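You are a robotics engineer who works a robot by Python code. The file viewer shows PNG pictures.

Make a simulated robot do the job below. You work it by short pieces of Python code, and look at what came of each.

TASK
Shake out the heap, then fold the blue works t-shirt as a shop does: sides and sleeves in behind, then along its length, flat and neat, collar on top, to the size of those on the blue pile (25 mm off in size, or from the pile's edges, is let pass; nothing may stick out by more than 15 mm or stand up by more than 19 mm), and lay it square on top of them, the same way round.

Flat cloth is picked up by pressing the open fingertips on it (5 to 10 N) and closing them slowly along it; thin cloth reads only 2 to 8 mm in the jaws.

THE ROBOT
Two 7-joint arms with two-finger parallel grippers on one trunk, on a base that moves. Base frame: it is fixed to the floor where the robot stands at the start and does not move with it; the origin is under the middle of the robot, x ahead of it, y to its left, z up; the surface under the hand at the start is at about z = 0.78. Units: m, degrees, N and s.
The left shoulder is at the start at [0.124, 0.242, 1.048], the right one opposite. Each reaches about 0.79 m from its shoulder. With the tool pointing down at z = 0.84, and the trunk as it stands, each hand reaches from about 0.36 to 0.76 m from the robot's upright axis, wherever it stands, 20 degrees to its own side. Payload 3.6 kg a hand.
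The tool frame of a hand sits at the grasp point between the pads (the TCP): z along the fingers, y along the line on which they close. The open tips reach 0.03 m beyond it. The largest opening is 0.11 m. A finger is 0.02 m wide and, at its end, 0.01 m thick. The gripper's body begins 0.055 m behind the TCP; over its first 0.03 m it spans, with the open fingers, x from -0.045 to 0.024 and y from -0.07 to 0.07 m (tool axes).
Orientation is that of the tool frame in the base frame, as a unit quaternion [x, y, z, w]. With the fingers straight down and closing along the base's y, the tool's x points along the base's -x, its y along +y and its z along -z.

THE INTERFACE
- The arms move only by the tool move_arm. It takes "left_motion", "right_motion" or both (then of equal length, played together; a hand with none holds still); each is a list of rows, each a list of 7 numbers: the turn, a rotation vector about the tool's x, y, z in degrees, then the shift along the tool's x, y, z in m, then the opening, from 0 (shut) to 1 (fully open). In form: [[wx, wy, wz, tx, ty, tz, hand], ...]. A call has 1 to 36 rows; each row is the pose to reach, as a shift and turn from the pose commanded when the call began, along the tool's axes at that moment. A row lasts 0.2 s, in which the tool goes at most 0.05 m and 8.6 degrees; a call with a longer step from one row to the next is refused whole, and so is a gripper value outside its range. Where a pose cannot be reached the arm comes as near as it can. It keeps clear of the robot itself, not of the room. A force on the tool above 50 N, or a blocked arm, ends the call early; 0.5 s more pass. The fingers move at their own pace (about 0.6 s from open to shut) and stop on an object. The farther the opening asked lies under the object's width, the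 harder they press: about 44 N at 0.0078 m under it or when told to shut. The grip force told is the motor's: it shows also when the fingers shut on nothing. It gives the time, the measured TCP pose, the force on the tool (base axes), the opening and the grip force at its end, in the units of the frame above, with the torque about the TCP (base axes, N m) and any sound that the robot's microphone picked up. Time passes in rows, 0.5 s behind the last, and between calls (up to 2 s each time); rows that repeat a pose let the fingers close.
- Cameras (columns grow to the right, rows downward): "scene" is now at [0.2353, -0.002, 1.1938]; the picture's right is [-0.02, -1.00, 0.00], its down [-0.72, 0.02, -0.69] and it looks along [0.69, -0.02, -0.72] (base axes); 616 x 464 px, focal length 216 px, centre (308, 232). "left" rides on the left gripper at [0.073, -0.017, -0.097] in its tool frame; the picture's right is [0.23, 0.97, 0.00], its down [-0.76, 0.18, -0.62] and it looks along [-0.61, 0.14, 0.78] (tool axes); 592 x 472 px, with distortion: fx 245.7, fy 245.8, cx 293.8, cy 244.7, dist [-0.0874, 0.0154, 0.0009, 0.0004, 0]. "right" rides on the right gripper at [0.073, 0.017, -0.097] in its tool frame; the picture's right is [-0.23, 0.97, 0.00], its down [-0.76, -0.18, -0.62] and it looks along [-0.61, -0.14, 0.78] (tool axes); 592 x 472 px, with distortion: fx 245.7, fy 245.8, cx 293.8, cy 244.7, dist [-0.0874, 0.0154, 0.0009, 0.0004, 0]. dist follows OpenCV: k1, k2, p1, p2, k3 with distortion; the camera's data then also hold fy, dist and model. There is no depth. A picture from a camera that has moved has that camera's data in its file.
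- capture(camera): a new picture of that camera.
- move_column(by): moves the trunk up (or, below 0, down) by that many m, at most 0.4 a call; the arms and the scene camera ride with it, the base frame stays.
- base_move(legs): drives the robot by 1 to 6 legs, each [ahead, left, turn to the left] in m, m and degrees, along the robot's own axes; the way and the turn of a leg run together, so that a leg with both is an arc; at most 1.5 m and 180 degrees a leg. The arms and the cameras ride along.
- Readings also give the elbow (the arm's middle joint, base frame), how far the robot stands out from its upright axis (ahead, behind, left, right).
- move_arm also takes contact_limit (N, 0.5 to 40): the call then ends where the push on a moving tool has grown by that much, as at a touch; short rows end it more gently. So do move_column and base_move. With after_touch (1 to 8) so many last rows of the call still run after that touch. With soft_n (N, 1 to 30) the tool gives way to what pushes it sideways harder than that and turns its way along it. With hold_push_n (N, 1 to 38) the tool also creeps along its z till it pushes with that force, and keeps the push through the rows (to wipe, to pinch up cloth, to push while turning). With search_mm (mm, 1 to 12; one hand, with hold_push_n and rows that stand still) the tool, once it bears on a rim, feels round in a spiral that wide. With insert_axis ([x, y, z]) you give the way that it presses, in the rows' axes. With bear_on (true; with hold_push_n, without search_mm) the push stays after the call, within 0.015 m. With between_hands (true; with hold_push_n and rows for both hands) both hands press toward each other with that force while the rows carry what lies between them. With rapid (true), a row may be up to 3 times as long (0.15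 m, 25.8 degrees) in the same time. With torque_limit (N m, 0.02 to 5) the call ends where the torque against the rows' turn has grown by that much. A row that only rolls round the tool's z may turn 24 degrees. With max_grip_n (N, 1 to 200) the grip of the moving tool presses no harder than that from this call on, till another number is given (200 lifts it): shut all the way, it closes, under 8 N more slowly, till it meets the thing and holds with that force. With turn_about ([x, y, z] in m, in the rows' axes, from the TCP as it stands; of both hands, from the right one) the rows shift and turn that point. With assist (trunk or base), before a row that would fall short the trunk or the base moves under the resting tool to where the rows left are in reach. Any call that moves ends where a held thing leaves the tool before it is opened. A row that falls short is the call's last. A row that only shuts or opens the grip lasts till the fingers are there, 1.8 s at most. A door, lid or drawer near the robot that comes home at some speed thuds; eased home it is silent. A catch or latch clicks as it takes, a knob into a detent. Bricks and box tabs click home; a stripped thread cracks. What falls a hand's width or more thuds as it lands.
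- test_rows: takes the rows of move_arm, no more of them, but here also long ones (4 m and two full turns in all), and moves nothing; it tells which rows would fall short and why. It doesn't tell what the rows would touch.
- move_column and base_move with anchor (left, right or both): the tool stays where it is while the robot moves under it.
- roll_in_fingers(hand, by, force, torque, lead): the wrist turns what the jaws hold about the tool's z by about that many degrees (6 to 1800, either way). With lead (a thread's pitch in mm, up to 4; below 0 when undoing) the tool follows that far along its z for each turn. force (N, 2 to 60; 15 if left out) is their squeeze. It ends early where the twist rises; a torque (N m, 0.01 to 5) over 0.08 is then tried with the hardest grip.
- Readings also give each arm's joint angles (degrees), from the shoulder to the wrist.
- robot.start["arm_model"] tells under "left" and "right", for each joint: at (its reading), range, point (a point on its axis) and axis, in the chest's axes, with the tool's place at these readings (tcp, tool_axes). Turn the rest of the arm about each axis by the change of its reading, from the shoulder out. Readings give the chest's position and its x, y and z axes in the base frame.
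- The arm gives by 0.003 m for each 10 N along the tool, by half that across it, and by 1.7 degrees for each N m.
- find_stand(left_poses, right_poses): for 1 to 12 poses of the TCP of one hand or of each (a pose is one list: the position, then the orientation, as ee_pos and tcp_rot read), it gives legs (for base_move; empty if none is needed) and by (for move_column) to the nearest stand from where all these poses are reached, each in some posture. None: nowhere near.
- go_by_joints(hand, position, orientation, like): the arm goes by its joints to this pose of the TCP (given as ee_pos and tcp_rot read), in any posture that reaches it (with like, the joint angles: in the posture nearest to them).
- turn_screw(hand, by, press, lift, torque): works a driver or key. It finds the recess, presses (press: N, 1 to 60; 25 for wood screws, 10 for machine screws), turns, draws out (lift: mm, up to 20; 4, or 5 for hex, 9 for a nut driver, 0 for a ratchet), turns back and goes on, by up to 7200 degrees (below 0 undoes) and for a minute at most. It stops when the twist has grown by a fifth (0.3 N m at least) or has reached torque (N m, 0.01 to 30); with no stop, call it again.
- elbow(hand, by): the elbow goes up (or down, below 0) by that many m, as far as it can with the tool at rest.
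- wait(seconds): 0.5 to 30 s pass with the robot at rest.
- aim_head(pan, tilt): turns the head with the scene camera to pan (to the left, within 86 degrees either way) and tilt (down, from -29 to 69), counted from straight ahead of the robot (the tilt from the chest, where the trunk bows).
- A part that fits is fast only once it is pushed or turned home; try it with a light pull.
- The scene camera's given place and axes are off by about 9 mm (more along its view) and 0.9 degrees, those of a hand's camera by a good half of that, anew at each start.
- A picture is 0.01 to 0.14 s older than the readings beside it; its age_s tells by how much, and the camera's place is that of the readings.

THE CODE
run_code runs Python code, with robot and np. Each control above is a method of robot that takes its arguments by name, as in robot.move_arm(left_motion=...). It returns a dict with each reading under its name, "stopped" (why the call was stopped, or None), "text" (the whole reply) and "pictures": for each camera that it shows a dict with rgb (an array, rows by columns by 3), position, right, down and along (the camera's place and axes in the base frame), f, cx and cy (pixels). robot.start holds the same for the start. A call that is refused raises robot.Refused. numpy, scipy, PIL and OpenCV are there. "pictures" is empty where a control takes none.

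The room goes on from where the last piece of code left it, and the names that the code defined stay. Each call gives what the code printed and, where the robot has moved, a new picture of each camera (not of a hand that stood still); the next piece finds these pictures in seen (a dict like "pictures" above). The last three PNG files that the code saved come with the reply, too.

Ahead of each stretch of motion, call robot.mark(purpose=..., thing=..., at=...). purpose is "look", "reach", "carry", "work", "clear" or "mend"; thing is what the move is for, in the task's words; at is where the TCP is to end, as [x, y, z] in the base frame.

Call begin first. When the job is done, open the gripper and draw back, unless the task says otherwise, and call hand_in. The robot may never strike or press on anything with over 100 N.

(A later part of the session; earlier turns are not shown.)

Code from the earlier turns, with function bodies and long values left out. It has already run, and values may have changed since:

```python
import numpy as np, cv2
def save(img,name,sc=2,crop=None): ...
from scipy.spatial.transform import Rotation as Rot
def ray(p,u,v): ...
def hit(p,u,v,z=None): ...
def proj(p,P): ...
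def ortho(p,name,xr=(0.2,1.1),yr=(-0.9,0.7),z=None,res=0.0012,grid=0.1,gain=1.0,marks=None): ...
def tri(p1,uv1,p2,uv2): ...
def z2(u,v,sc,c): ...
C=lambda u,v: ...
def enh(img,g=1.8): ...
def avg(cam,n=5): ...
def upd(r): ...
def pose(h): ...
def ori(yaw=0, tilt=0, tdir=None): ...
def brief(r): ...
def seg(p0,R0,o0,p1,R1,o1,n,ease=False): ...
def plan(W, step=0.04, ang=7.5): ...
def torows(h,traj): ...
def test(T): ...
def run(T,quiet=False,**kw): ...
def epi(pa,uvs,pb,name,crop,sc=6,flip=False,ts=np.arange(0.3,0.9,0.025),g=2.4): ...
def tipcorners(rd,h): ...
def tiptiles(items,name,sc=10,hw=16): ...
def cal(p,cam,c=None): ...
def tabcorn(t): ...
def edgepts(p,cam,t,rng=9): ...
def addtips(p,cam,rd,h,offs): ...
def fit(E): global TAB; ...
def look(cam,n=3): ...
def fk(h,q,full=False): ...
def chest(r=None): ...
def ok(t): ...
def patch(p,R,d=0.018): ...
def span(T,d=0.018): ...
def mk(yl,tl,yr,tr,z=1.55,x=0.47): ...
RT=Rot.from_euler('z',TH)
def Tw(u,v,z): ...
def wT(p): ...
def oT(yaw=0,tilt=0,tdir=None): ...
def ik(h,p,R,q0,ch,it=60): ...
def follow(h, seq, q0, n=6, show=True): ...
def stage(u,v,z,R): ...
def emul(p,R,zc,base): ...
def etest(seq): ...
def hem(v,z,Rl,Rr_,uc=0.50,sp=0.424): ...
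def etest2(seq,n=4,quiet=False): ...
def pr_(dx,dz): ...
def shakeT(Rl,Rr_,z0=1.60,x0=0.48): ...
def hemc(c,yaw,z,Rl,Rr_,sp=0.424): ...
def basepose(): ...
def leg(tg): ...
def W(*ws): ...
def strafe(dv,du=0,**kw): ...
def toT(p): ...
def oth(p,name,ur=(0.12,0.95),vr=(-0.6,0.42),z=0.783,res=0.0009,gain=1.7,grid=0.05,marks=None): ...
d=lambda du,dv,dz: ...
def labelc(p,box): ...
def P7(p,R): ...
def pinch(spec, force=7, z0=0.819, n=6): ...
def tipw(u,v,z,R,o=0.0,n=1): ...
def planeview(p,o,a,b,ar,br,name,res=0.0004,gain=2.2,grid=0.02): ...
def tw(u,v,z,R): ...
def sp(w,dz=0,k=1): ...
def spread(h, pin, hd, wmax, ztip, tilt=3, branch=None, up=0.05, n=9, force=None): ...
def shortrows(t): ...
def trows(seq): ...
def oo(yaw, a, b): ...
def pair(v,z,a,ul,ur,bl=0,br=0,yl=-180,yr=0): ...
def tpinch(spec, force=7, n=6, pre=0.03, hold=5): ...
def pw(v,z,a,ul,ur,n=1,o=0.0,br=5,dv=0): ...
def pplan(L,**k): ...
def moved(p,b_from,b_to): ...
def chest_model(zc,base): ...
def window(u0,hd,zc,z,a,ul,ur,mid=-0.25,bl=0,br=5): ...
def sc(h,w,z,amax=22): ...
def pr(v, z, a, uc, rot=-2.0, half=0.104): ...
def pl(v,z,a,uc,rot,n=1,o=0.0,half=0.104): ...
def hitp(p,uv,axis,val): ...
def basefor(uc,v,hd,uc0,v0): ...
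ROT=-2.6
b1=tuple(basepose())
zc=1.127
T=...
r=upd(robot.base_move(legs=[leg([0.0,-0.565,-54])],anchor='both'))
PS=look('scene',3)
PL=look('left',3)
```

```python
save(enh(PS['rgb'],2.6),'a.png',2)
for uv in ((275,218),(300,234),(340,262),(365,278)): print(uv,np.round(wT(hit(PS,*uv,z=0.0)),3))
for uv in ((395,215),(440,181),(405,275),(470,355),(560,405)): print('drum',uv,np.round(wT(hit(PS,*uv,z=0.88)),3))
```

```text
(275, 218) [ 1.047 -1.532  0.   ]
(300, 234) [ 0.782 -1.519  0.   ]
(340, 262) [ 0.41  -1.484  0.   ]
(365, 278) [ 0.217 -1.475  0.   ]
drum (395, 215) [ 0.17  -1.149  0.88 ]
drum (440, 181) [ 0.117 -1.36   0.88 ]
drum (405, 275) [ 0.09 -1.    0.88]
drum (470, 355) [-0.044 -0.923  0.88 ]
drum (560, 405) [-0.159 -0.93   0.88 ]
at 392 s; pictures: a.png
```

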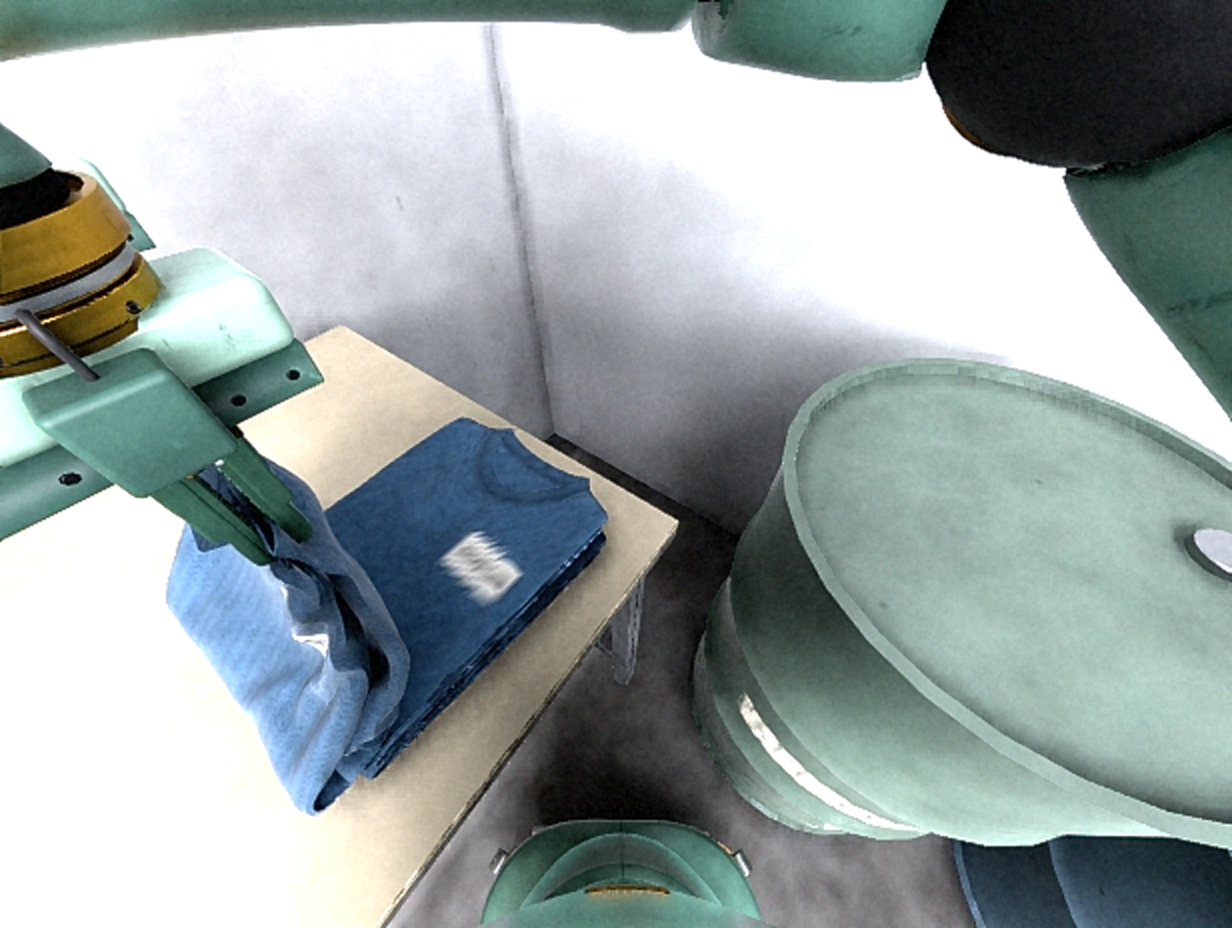

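```python
T=pplan([pl(-0.78,1.032,10,0.439,ROT,n=4),pl(-0.842,0.972,20,0.436,ROT,n=4),pl(-0.885,0.915,28,0.433,ROT,n=4)],step=0.03)
if ok(test(T)):
    r=run(T)
    print({k:v for k,v in r.items() if 'elbow' in k or 'stands' in k})
    PS=look('scene',3);PL=look('left',3);PR=look('right',3)
    for p,n in ((PS,'a.png'),(PL,'b.png'),(PR,'c.png')):
        oth(p,n,ur=(0.22,0.68),vr=(-1.05,-0.53),z=0.848,res=0.0006,gain=2.2)
```

```text
every row is in reach
t 395.2 stopped None
left [ 0.645 -0.829  0.941] z [-0.04  0.47 -0.88] F [-0.2, -0.3, -0.9] w 0.0052 gf 27.4 q [105.8, 16.0, -103.4, 48.7, 154.3, -144.1, -40.5]
right [ 0.438 -0.846  0.941] z [-0.04  0.47 -0.88] F [0.0, 0.3, -0.2] w 0.007 gf 27.7 q [104.3, 6.5, -96.2, 77.1, -86.3, 91.4, -12.6]
left joints allow a turn about the tool's z of: [140.0, -230.0] | right joints allow a turn about the tool's z of: [180.0, -160.0] | trunk travel left (down, up): [-0.241, 0.523] | robot x, y, heading: [0.0691, -0.5645, -46.7] | chest position: [0.1226, -0.6116, 1.1272] | head pan, tilt: [-0.1, 50.0]
{'left_elbow': [0.5651, -0.6431, 1.1381], 'right_elbow': [0.1699, -1.024, 1.1341], 'stands out': [0.71, 0.32, 0.38, 0.31]}
at 395 s; pictures: scene, right, left, a.png, b.png, c.png
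```

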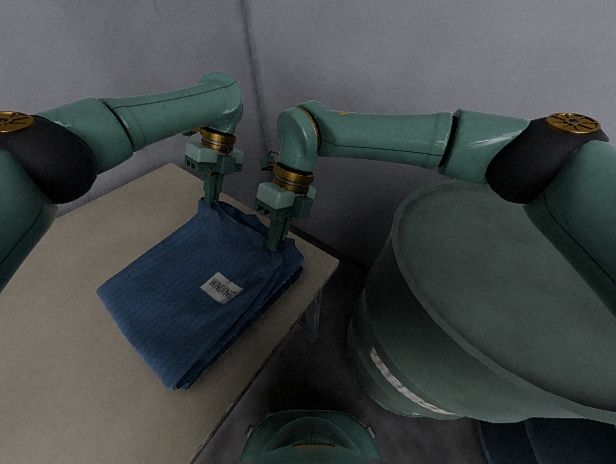

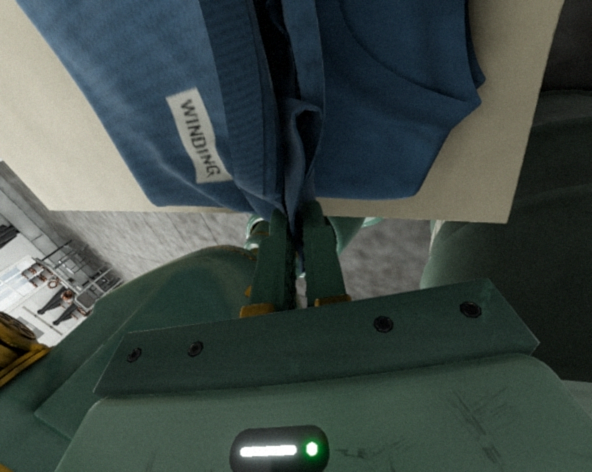

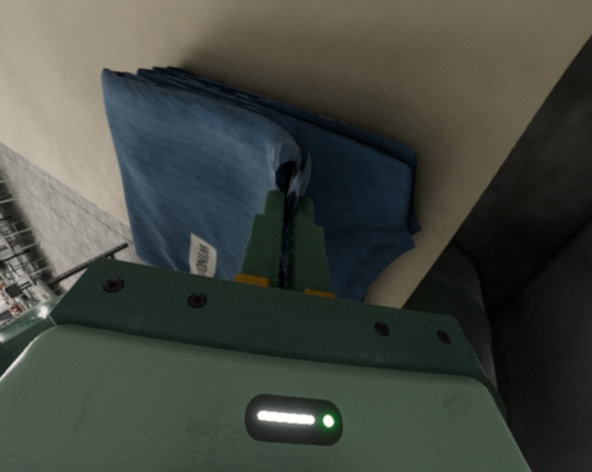

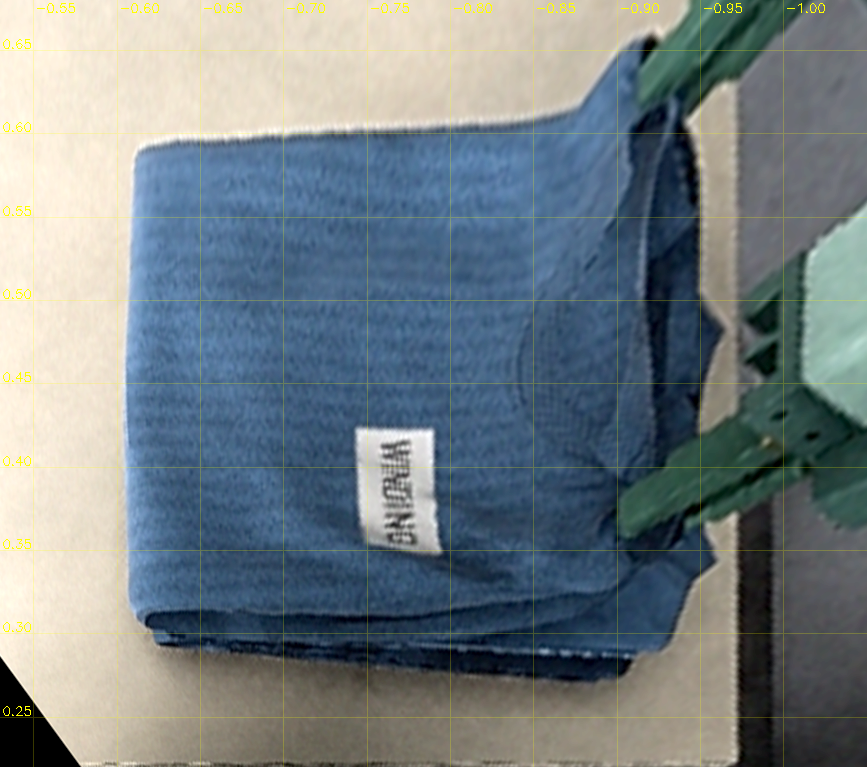

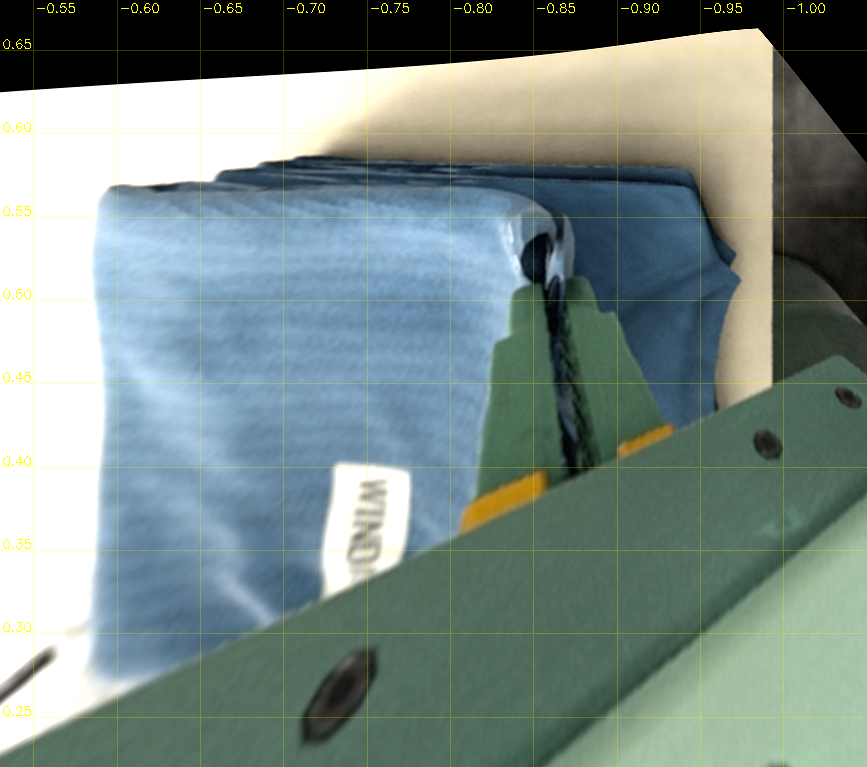

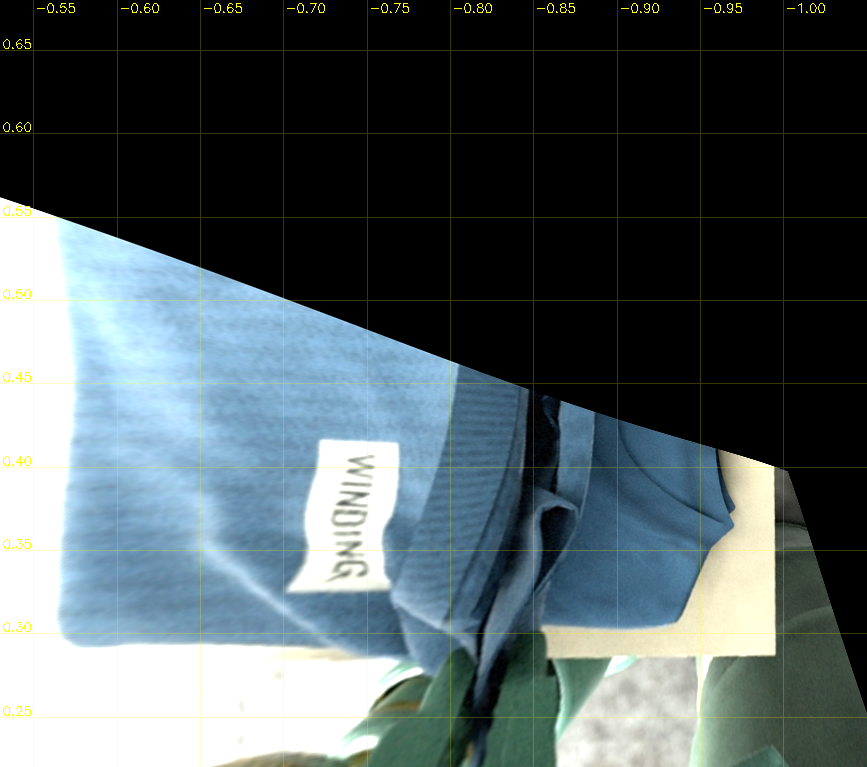

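```python
b2=tuple(basepose())
for zc in (1.127,1.08,1.03):
  for a in (35,42,50,58):
    seq=[(zc,b2,pr(-0.885,0.915,28,0.433,ROT),3),(zc,b2,pr(-0.915,0.856,a,0.431,ROT),6),(zc,b2,pr(-0.935,0.856,a,0.430,ROT),3),(zc,b2,pr(-0.965,0.858,a-8,0.430,ROT),3),(zc,b2,pr(-0.975,0.92,a-20,0.430,ROT),3)]
    print(zc,a,shortrows(trows(seq)))
```

```text
1.127 35 {'left': ([9, 10, 11, 12, 13, 14, 15, 16, 17], 'the arm is stretched'), 'right': ([], '')}
1.127 42 {'left': ([8, 9, 10, 11, 12, 13, 14, 15, 16, 17, 18], 'the arm is stretched'), 'right': ([], '')}
1.127 50 {'left': ([7, 8, 9, 10, 11, 12, 13, 14, 15, 16, 17, 18], 'joint 6'), 'right': ([], '')}
1.127 58 {'left': ([6, 7, 8, 9, 10, 11, 12, 13, 14, 15, 16, 17, 18], 'joint 5, 6'), 'right': ([], '')}
1.08 35 {'left': ([3, 12, 13, 14, 15], 'joint 5'), 'right': ([], '')}
1.08 42 {'left': ([3, 4, 5, 6, 7, 8, 9, 10, 11, 12, 13, 14, 15, 16, 17], 'joint 5'), 'right': ([], '')}
1.08 50 {'left': ([3, 4, 5, 6, 7, 8, 9, 10, 11, 12, 13, 14, 15, 16, 17, 18], 'joint 5'), 'right': ([], '')}
1.08 58 {'left': ([3, 4, 5, 6, 7, 8, 9, 10, 11, 12, 13, 14, 15, 16, 17, 18], 'joint 5'), 'right': ([], '')}
1.03 35 {'left': ([2, 3, 4, 5, 6, 7, 8, 9, 10, 11, 12, 13, 14], 'joint 5'), 'right': ([], '')}
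1.03 42 {'left': ([2, 3, 4, 5, 6, 7, 8, 9, 10, 11, 12, 13, 14, 15, 16, 17, 18], 'joint 5'), 'right': ([], '')}
1.03 50 {'left': ([2, 3, 4, 5, 6, 7, 8, 9, 10, 11, 12, 13, 14, 15, 16, 17, 18], 'joint 5'), 'right': ([], '')}
1.03 58 {'left': ([2, 3, 4, 5, 6, 7, 8, 9, 10, 11, 12, 13, 14, 15, 16, 17, 18], 'joint 5'), 'right': ([], '')}
at 395 s; pictures: scene
```

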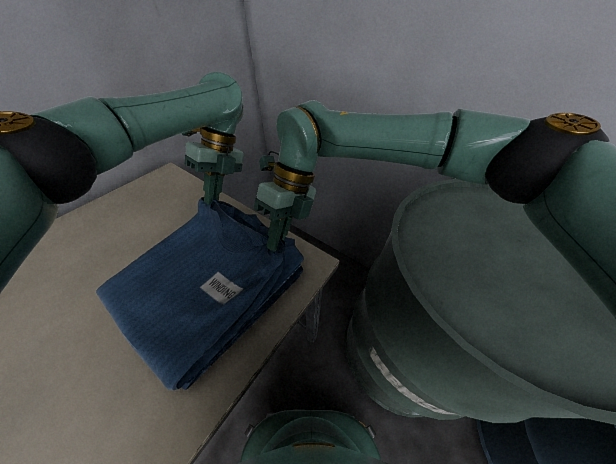

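```python
def prb(v,z,a,uc,bl=0,rot=ROT,half=0.104,dul=0):
    w=pr(v,z,a,uc,rot,half);Rz=Rot.from_euler('z',rot,degrees=True)
    R=Rz*oo(-180,a,bl);q=w['left'][0]+w['left'][1].apply([0,0,0.03])+Tw(dul,0,0)
    w['left']=(q-R.apply([0,0,0.03]),R);return w
for b in (b2,(0.02,-0.575,-60),(0.03,-0.575,-64)):
  for zc in (1.127,1.095):
    for a,bl in ((30,0),(36,0),(42,0),(36,8),(44,8)):
        seq=[(1.127,b,prb(-0.885,0.915,28,0.433),3),(zc,b,prb(-0.915,0.856,a,0.431,bl),6),(zc,b,prb(-0.935,0.856,a,0.430,bl+6),3),(zc,b,prb(-0.965,0.858,a-8,0.430,bl+12),3),(zc,b,prb(-0.975,0.92,a-20,0.430,bl+12),3)]
        print(np.round(b,2),zc,a,bl,shortrows(trows(seq)))
```

```text
[ -0.    -0.57 -53.86] 1.127 30 0 {'left': ([], ''), 'right': ([], '')}
[ -0.    -0.57 -53.86] 1.127 36 0 {'left': ([9, 10, 11, 12, 13, 14, 15], 'the arm is stretched'), 'right': ([], '')}
[ -0.    -0.57 -53.86] 1.127 42 0 {'left': ([8, 9, 10, 11, 12, 13, 14, 15, 16, 17], 'the arm is stretched'), 'right': ([], '')}
[ -0.    -0.57 -53.86] 1.127 36 8 {'left': ([], ''), 'right': ([], '')}
[ -0.    -0.57 -53.86] 1.127 44 8 {'left': ([8, 9, 10, 11, 12, 13, 14, 15, 16], 'the arm is stretched'), 'right': ([], '')}
[ -0.    -0.57 -53.86] 1.095 30 0 {'left': ([], ''), 'right': ([], '')}
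[ -0.    -0.57 -53.86] 1.095 36 0 {'left': ([], ''), 'right': ([], '')}
[ -0.    -0.57 -53.86] 1.095 42 0 {'left': ([8, 9, 10, 11, 12, 13, 14, 15], 'joint 5, 6'), 'right': ([], '')}
[ -0.    -0.57 -53.86] 1.095 36 8 {'left': ([], ''), 'right': ([], '')}
[ -0.    -0.57 -53.86] 1.095 44 8 {'left': ([9, 10, 11, 12, 13, 14, 15], 'joint 6'), 'right': ([], '')}
[ 2.0e-02 -5.7e-01 -6.0e+01] 1.127 30 0 {'left': ([], ''), 'right': ([], '')}
[ 2.0e-02 -5.7e-01 -6.0e+01] 1.127 36 0 {'left': ([], ''), 'right': ([], '')}
[ 2.0e-02 -5.7e-01 -6.0e+01] 1.127 42 0 {'left': ([9], 'joint 5'), 'right': ([], '')}
[ 2.0e-02 -5.7e-01 -6.0e+01] 1.127 36 8 {'left': ([], ''), 'right': ([], '')}
[ 2.0e-02 -5.7e-01 -6.0e+01] 1.127 44 8 {'left': ([], ''), 'right': ([], '')}
[ 2.0e-02 -5.7e-01 -6.0e+01] 1.095 30 0 {'left': ([], ''), 'right': ([], '')}
[ 2.0e-02 -5.7e-01 -6.0e+01] 1.095 36 0 {'left': ([], ''), 'right': ([], '')}
[ 2.0e-02 -5.7e-01 -6.0e+01] 1.095 42 0 {'left': ([7, 8, 9, 10, 11, 12], 'joint 5'), 'right': ([], '')}
[ 2.0e-02 -5.7e-01 -6.0e+01] 1.095 36 8 {'left': ([], ''), 'right': ([], '')}
[ 2.0e-02 -5.7e-01 -6.0e+01] 1.095 44 8 {'left': ([9, 10], 'joint 5'), 'right': ([], '')}
[ 3.0e-02 -5.7e-01 -6.4e+01] 1.127 30 0 {'left': ([], ''), 'right': ([], '')}
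[ 3.0e-02 -5.7e-01 -6.4e+01] 1.127 36 0 {'left': ([], ''), 'right': ([], '')}
[ 3.0e-02 -5.7e-01 -6.4e+01] 1.127 42 0 {'left': ([], ''), 'right': ([], '')}
[ 3.0e-02 -5.7e-01 -6.4e+01] 1.127 36 8 {'left': ([], ''), 'right': ([], '')}
[ 3.0e-02 -5.7e-01 -6.4e+01] 1.127 44 8 {'left': ([], ''), 'right': ([], '')}
[ 3.0e-02 -5.7e-01 -6.4e+01] 1.095 30 0 {'left': ([], ''), 'right': ([], '')}
[ 3.0e-02 -5.7e-01 -6.4e+01] 1.095 36 0 {'left': ([], ''), 'right': ([], '')}
[ 3.0e-02 -5.7e-01 -6.4e+01] 1.095 42 0 {'left': ([8, 9, 10, 11, 12], 'joint 5'), 'right': ([], '')}
[ 3.0e-02 -5.7e-01 -6.4e+01] 1.095 36 8 {'left': ([], ''), 'right': ([], '')}
[ 3.0e-02 -5.7e-01 -6.4e+01] 1.095 44 8 {'left': ([9, 10], 'joint 5'), 'right': ([], '')}
at 395 s; pictures: scene
```

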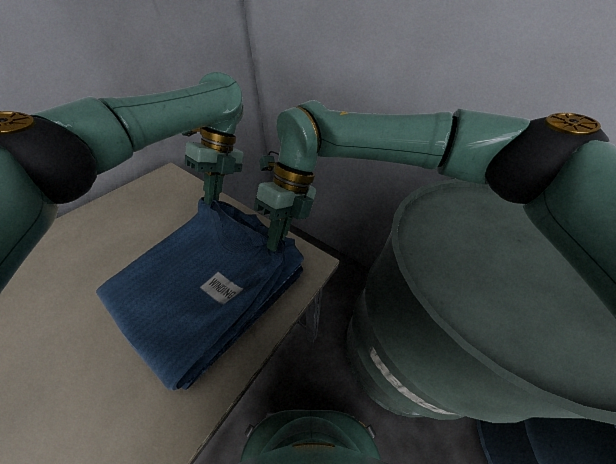

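```python
def plx(v,z,al,ar,uc,bl=0,n=1,o=0.0,rot=ROT,half=0.104):
    L=prb(v,z,al,uc,bl,rot,half)['left'];R_=pr(v,z,ar,uc,rot,half)['right']
    return (L[0],L[1],o,n),(R_[0],R_[1],o,n)
T=pplan([plx(-0.902,0.885,32,37,0.432,4,n=3),plx(-0.912,0.858,35,45,0.431,7,n=4)],step=0.03)
if ok(test(T)):
    r=run(T)
    print({k:v for k,v in r.items() if 'elbow' in k or 'stands' in k})
    PS=look('scene',3);PL=look('left',3);PR=look('right',3)
    oth(PS,'a.png',ur=(0.22,0.68),vr=(-1.05,-0.53),z=0.857,res=0.0006,gain=2.2)
    save(enh(PL['rgb'],1.8),'b.png',2.4,crop=(60,30,460,330));save(enh(PR['rgb'],1.8),'c.png',2.4,crop=(100,0,500,330))
```

```text
left hand would fall short: row 7 (row 7: the arm is stretched; short by 0.007 m and 1.0 degrees; the last pose is in reach with the trunk moved by -0.1 m; with assist the robot looks for a place from which the rows are in reach)
at 395 s; pictures: scene
```

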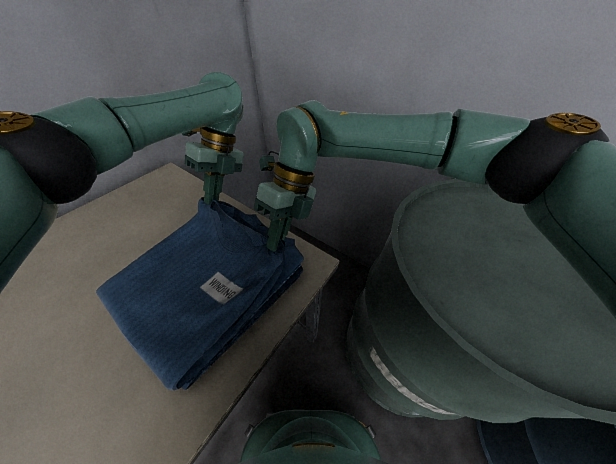

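```python
c0,R0=chest();cp,cR=chest_model(1.127,b2);print(c0,cp,np.degrees(Rot.from_matrix(R0.T@cR).as_rotvec()))
for z in (1.127,1.095,1.06): print(z,chest_model(z,b2)[0])
```

```text
[ 0.1226 -0.6116  1.1272] [ 0.12624741 -0.62514336  1.127     ] [ 0.03543028  1.46291189 -0.07813789]
1.127 [ 0.12624741 -0.62514336  1.127     ]
1.095 [ 0.13288248 -0.63218432  1.095     ]
1.06 [ 0.14013958 -0.63988537  1.06      ]
at 395 s; pictures: none, as the robot has not moved
```

```python
def chest_model(zc,base):
    zs=[0.887,0.9875,1.053,1.127,1.353,1.503,1.65]
    x=np.interp(zc,zs,[0.156,0.137,0.1057,0.0713,0.015,0.002,0.0]);b=np.interp(zc,zs,[25,22.2,17,11.9,2.3,0.35,0])
    Rb=RT*Rot.from_euler('z',base[2],degrees=True)
    return Tw(base[0],base[1],0)+Rb.apply([x,0,zc]),(Rb*Rot.from_euler('y',b,degrees=True)).as_matrix()
for zc in (1.127,1.097,1.087):
    for a,bl in ((28,6),(32,6),(35,6),(38,8)):
        dz=1.127-zc
        seq=[(1.127,b2,prb(-0.897,0.858+max(dz,0.02),min(a,30),0.433,bl),3),(zc,b2,prb(-0.897,0.858+max(dz,0.02)-dz,min(a,30),0.433,bl),3),(zc,b2,prb(-0.915,0.856,a,0.431,bl),4),(zc,b2,prb(-0.935,0.856,a,0.430,bl+6),3),(zc,b2,prb(-0.965,0.858,a-8,0.430,bl+12),3),(zc,b2,prb(-0.975,0.92,a-20,0.430,bl+12),3)]
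        print(zc,a,bl,shortrows(trows(seq)))
```

```text
1.127 28 6 {'left': ([], ''), 'right': ([], '')}
1.127 32 6 {'left': ([13], 'the arm is stretched'), 'right': ([], '')}
1.127 35 6 {'left': ([10, 11, 12, 13, 14, 15, 16], 'the arm is stretched'), 'right': ([], '')}
1.127 38 8 {'left': ([10, 11, 12, 13, 14, 15, 16], 'the arm is stretched'), 'right': ([], '')}
1.097 28 6 {'left': ([], ''), 'right': ([], '')}
1.097 32 6 {'left': ([], ''), 'right': ([], '')}
1.097 35 6 {'left': ([], ''), 'right': ([], '')}
1.097 38 8 {'left': ([], ''), 'right': ([], '')}
1.087 28 6 {'left': ([], ''), 'right': ([], '')}
1.087 32 6 {'left': ([], ''), 'right': ([], '')}
1.087 35 6 {'left': ([], ''), 'right': ([], '')}
1.087 38 8 {'left': ([], ''), 'right': ([], '')}
at 395 s; pictures: scene
```

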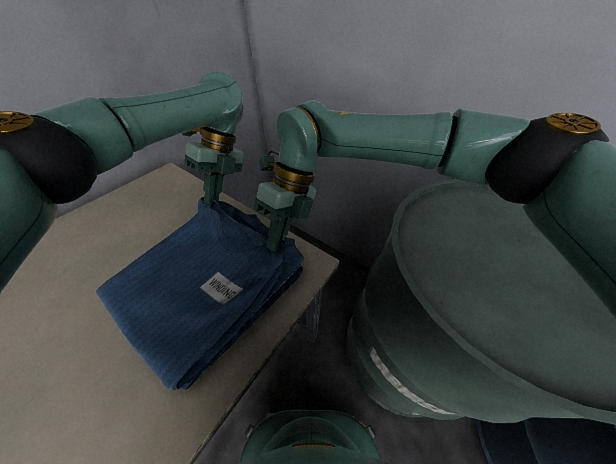

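```python
r=upd(robot.move_column(by=-0.035)); brief(r)
for h in ('left','right'):
    p,R=pose(h); print(h,np.round(wT(p+R.apply([0,0,0.03])),4))
T=pplan([plx(-0.902,0.872,33,37,0.432,4,n=3),plx(-0.912,0.858,37,45,0.431,7,n=3)],step=0.03)
if not r['stopped'] and ok(test(T)):
    r=run(T)
    print({k:v for k,v in r.items() if 'elbow' in k or 'stands' in k})
    PS=look('scene',3);PL=look('left',3);PR=look('right',3)
    oth(PS,'a.png',ur=(0.22,0.68),vr=(-1.05,-0.53),z=0.857,res=0.0006,gain=2.2)
    save(enh(PL['rgb'],1.8),'b.png',2.4,crop=(60,30,460,330));save(enh(PR['rgb'],1.8),'c.png',2.4,crop=(100,0,500,330))
```

```text
t 396.4 stopped None
left [ 0.645 -0.829  0.907] z [-0.04  0.47 -0.88] F [0.1, -0.6, -0.8] w 0.0052 gf 27.8 q [109.6, 18.9, -104.9, 55.6, 156.0, -142.6, -37.9]
right [ 0.437 -0.846  0.907] z [-0.04  0.47 -0.88] F [0.2, 0.1, -0.3] w 0.007 gf 27.7 q [106.4, 7.6, -95.2, 81.0, -87.1, 90.7, -9.3]
trunk travel left (down, up): [-0.206, 0.558] | robot x, y, heading: [0.0691, -0.5645, -46.7] | chest position: [0.1319, -0.6221, 1.0923] | head pan, tilt: [-0.1, 50.0]
left [ 0.5369 -0.8892  0.881 ]
right [ 0.3289 -0.8802  0.8809]
every row is in reach
t 398.3 stopped None
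left [ 0.644 -0.861  0.881] z [ 0.08  0.6  -0.79] F [-0.5, 0.4, 1.0] w 0.0055 gf 28.6 q [103.7, 1.7, -109.7, 30.3, 154.6, -151.5, -42.6]
right [ 0.439 -0.88   0.879] z [-0.05  0.71 -0.71] F [1.0, 1.2, 1.1] w 0.0071 gf 27.8 q [97.0, 10.4, -92.6, 68.5, -78.6, 95.6, -28.3]
left joints allow a turn about the tool's z of: [140.0, -220.0] | right joints allow a turn about the tool's z of: [220.0, -140.0] | trunk travel left (down, up): [-0.206, 0.558] | robot x, y, heading: [0.0691, -0.5644, -46.7] | chest position: [0.132, -0.622, 1.0922] | head pan, tilt: [-0.1, 50.0]
{'left_elbow': [0.522, -0.7088, 1.0749], 'right_elbow': [0.162, -1.0461, 1.0469], 'stands out': [0.74, 0.32, 0.3, 0.33]}
at 399 s; pictures: scene, right, left, a.png, b.png, c.png
```

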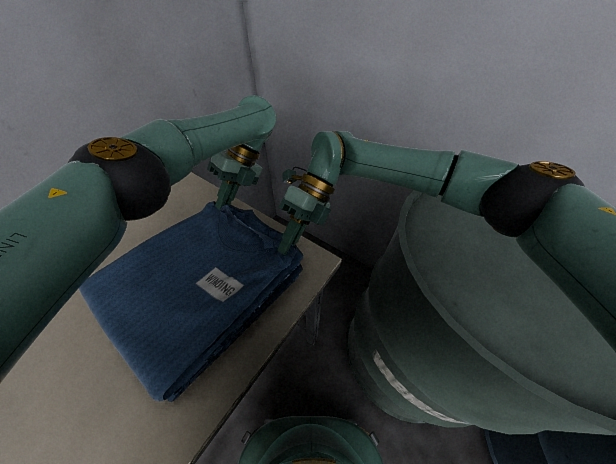

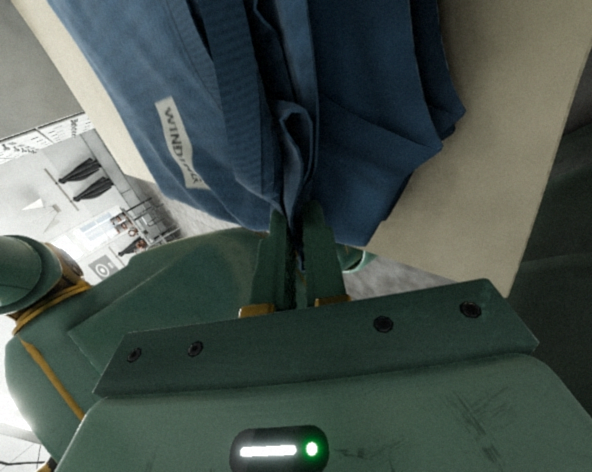

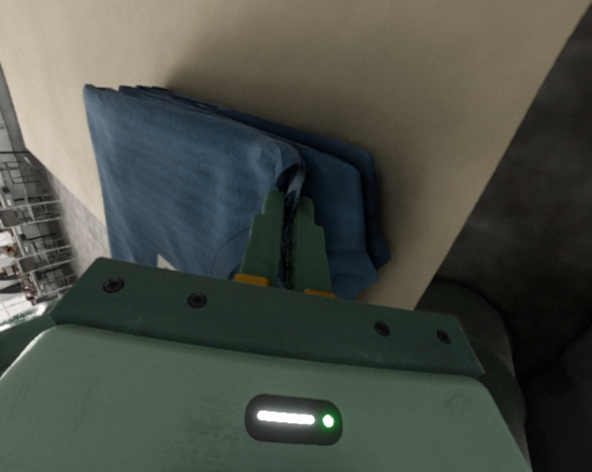

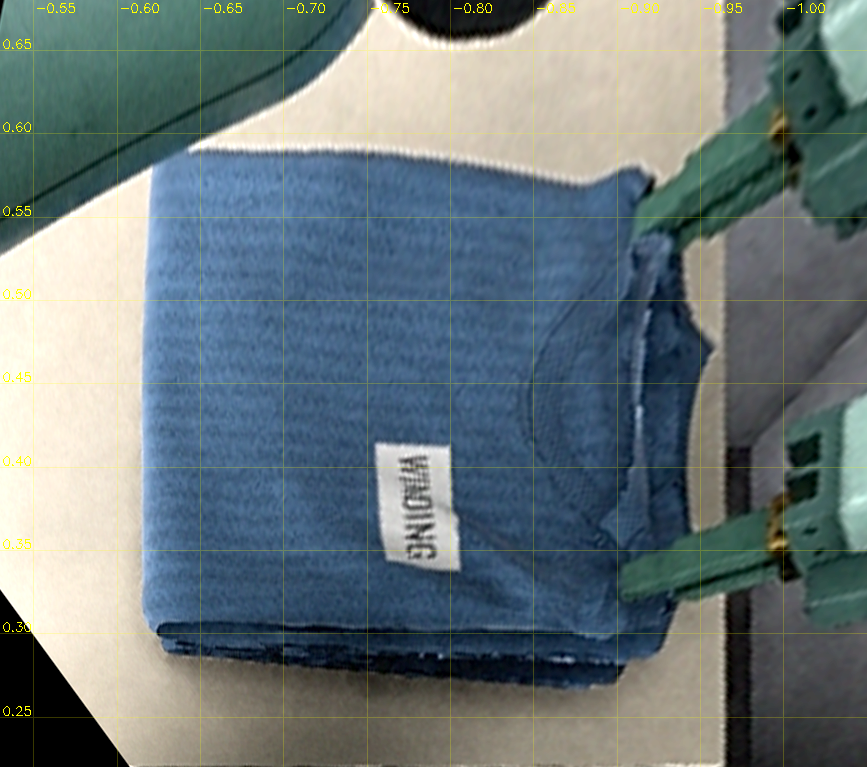

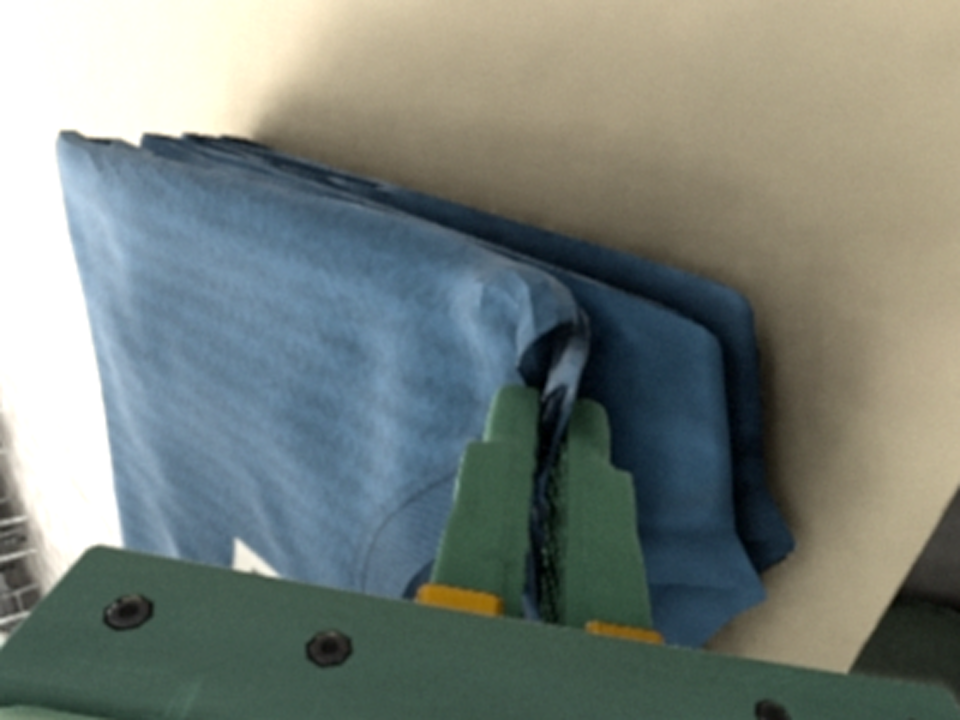

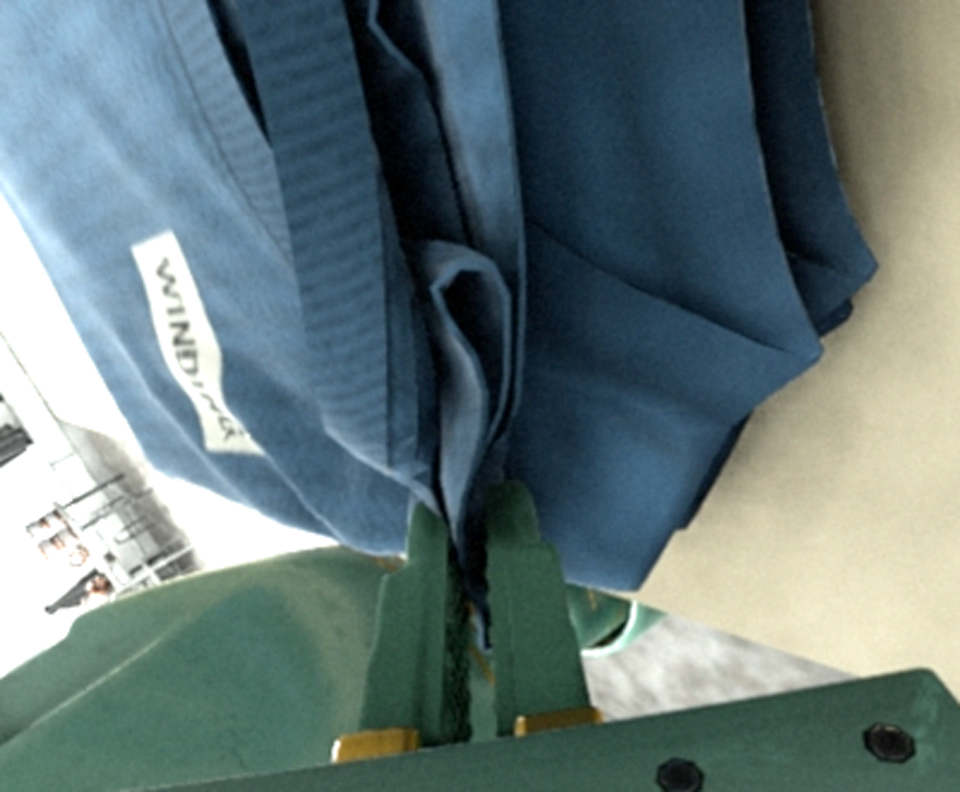

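```python
def opn(w2,o,w0):
    out=[]
    for (p,R,_,n),wi in zip(w2,w0):
        y=R.apply([0,1,0]);y=y*np.sign(y[2]);out.append((p+y*(o*0.11-wi)/2,R,o,n))
    return tuple(out)
W0=(0.0055,0.0071)
L=[plx(-0.923,0.858,35,45,0.4305,11,n=3),
   opn(plx(-0.923,0.858,35,45,0.4305,11,n=1),0.16,W0),opn(plx(-0.923,0.858,35,45,0.4305,11,n=2),0.16,W0),
   opn(plx(-0.968,0.858,27,42,0.429,19,n=6),0.16,W0),
   opn(plx(-0.980,0.93,14,25,0.429,17,n=4),0.16,W0)]
T=pplan(L,step=0.03)
t=test(T)
```

```text
every row is in reach
at 399 s; pictures: scene
```

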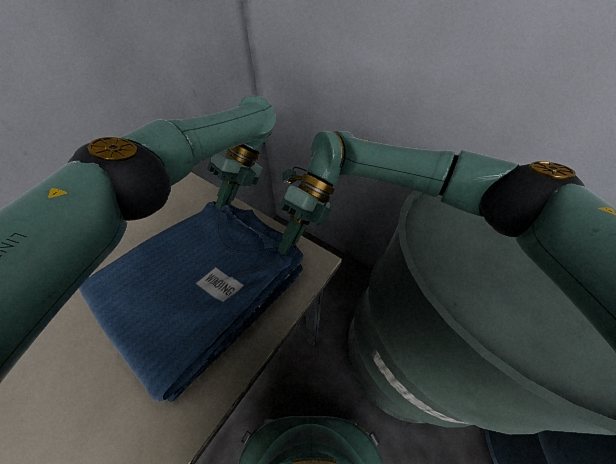

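```python
r=run(pplan(L[:1],step=0.03))
if not r['stopped']:
    robot.mark(purpose='clear',thing='folded blue t-shirt',at=[float(x) for x in L[-1][0][0]])
    r=run(pplan(L[1:],step=0.03))
    print({k:v for k,v in r.items() if 'elbow' in k or 'stands' in k})
PS=look('scene',3);PL=look('left',3);PR=look('right',3)
oth(PS,'a.png',ur=(0.22,0.68),vr=(-1.05,-0.53),z=0.86,res=0.0006,gain=2.2)
save(enh(PL['rgb'],1.8),'b.png',2.4,crop=(0,0,400,330));save(enh(PR['rgb'],1.8),'c.png',2.4,crop=(0,0,400,330))
```

```text
t 399.6 stopped None
left [ 0.641 -0.871  0.882] z [ 0.15  0.58 -0.8 ] F [-0.1, 0.8, 0.4] w 0.0055 gf 28.8 q [104.3, 2.2, -108.3, 34.9, 147.8, -147.3, -43.6]
right [ 0.441 -0.892  0.879] z [-0.06  0.7  -0.71] F [0.8, 1.3, 0.7] w 0.0071 gf 28.0 q [97.8, 9.6, -93.5, 65.3, -78.8, 98.4, -31.4]
left joints allow a turn about the tool's z of: [140.0, -230.0] | right joints allow a turn about the tool's z of: [210.0, -140.0] | trunk travel left (down, up): [-0.206, 0.558] | robot x, y, heading: [0.0691, -0.5645, -46.7] | chest position: [0.132, -0.6222, 1.0922] | head pan, tilt: [-0.1, 50.0]
t 402.6 stopped None
left [ 0.644 -0.912  0.959] z [ 0.27  0.25 -0.93] F [0.4, -0.6, -0.7] w 0.0174 gf 0.1 q [113.2, 11.0, -98.6, 53.3, 132.4, -131.2, -43.4]
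right [ 0.444 -0.935  0.96 ] z [-0.03  0.42 -0.91] F [0.4, 0.5, -0.4] w 0.0171 gf 0.0 q [113.7, 10.1, -97.1, 69.2, -86.8, 103.1, -26.3]
left joints allow a turn about the tool's z of: [150.0, -240.0] | right joints allow a turn about the tool's z of: [200.0, -140.0] | trunk travel left (down, up): [-0.206, 0.558] | robot x, y, heading: [0.0691, -0.5645, -46.7] | chest position: [0.1322, -0.6225, 1.0921] | head pan, tilt: [-0.1, 50.0]
{'left_elbow': [0.5551, -0.6728, 1.1319], 'right_elbow': [0.1621, -1.044, 1.136], 'stands out': [0.71, 0.32, 0.35, 0.34]}
at 403 s; pictures: scene, right, left, a.png, b.png, c.png
```

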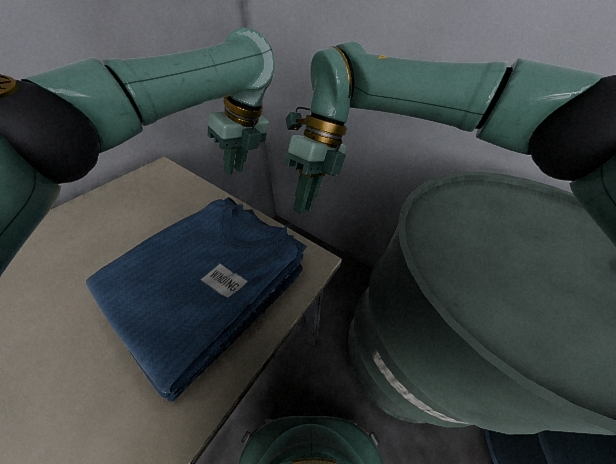

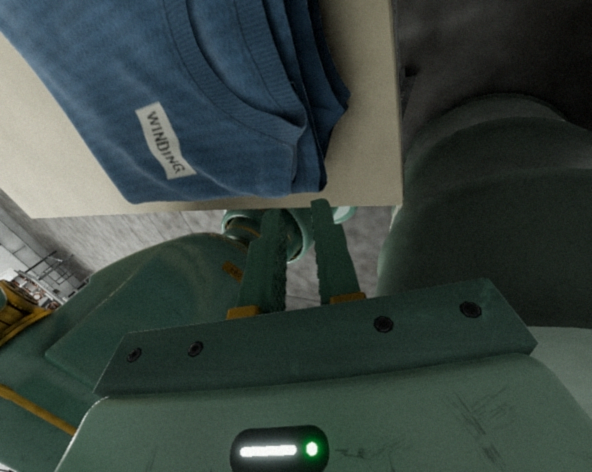

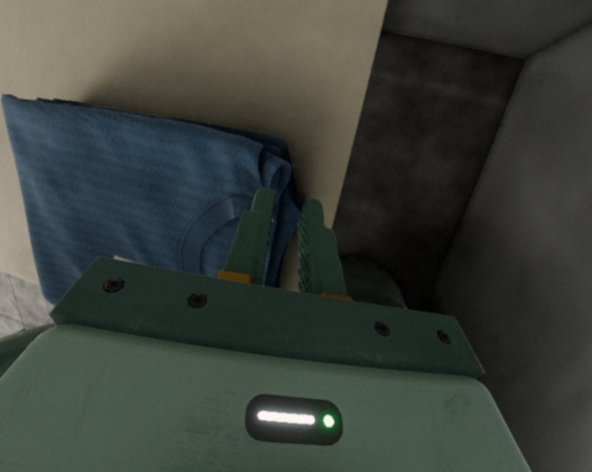

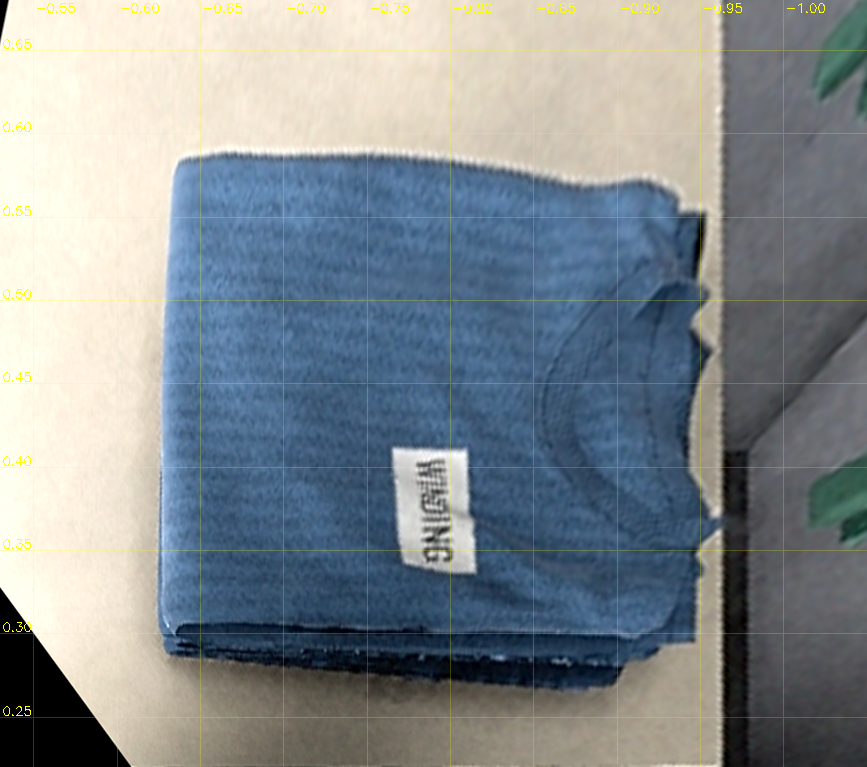

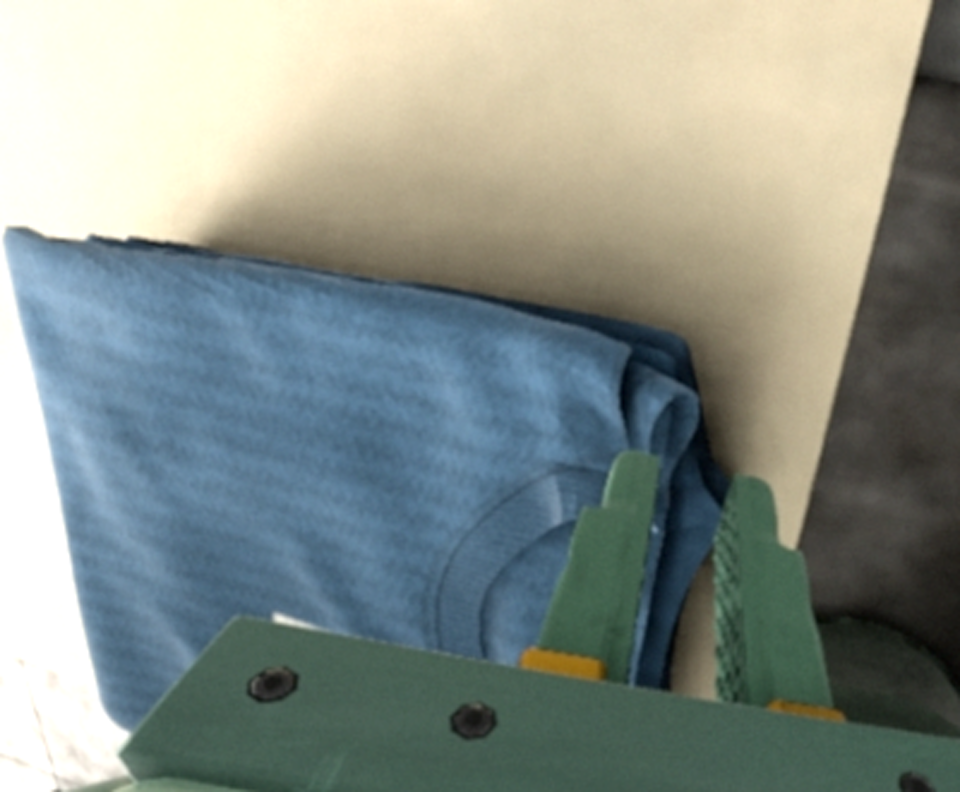

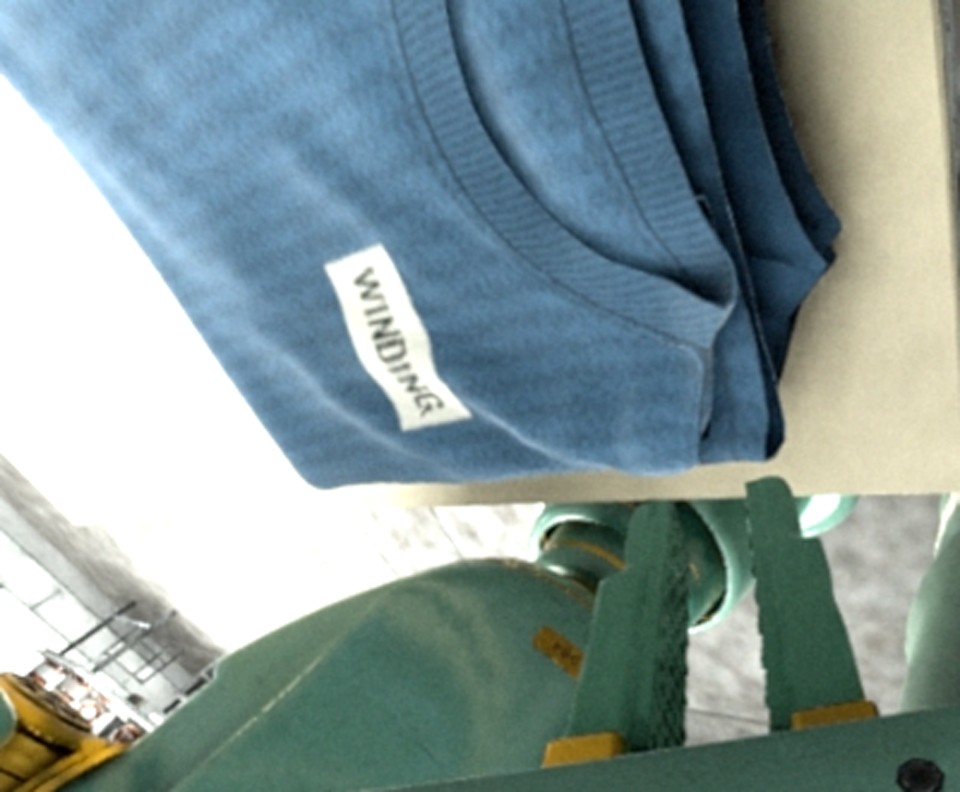

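```python
PS=look('scene',8);PL=look('left',6);PR=look('right',6)
F1={'scene':PS,'left':PL,'right':PR}
for p in (PS,PL,PR): print(np.round(toT(p)['position'],3))
save(enh(PS['rgb'],2.4),'a.png',8,crop=(190,180,320,300))
save(enh(PL['rgb'],2.0),'b.png',7,crop=(190,115,330,245))
save(enh(PR['rgb'],2.0),'c.png',5,crop=(180,0,380,210))
```

```text
[ 0.134 -0.729  1.23 ]
[ 0.566 -1.003  1.076]
[ 0.4   -1.042  1.04 ]
at 403 s; pictures: a.png, b.png, c.png
```

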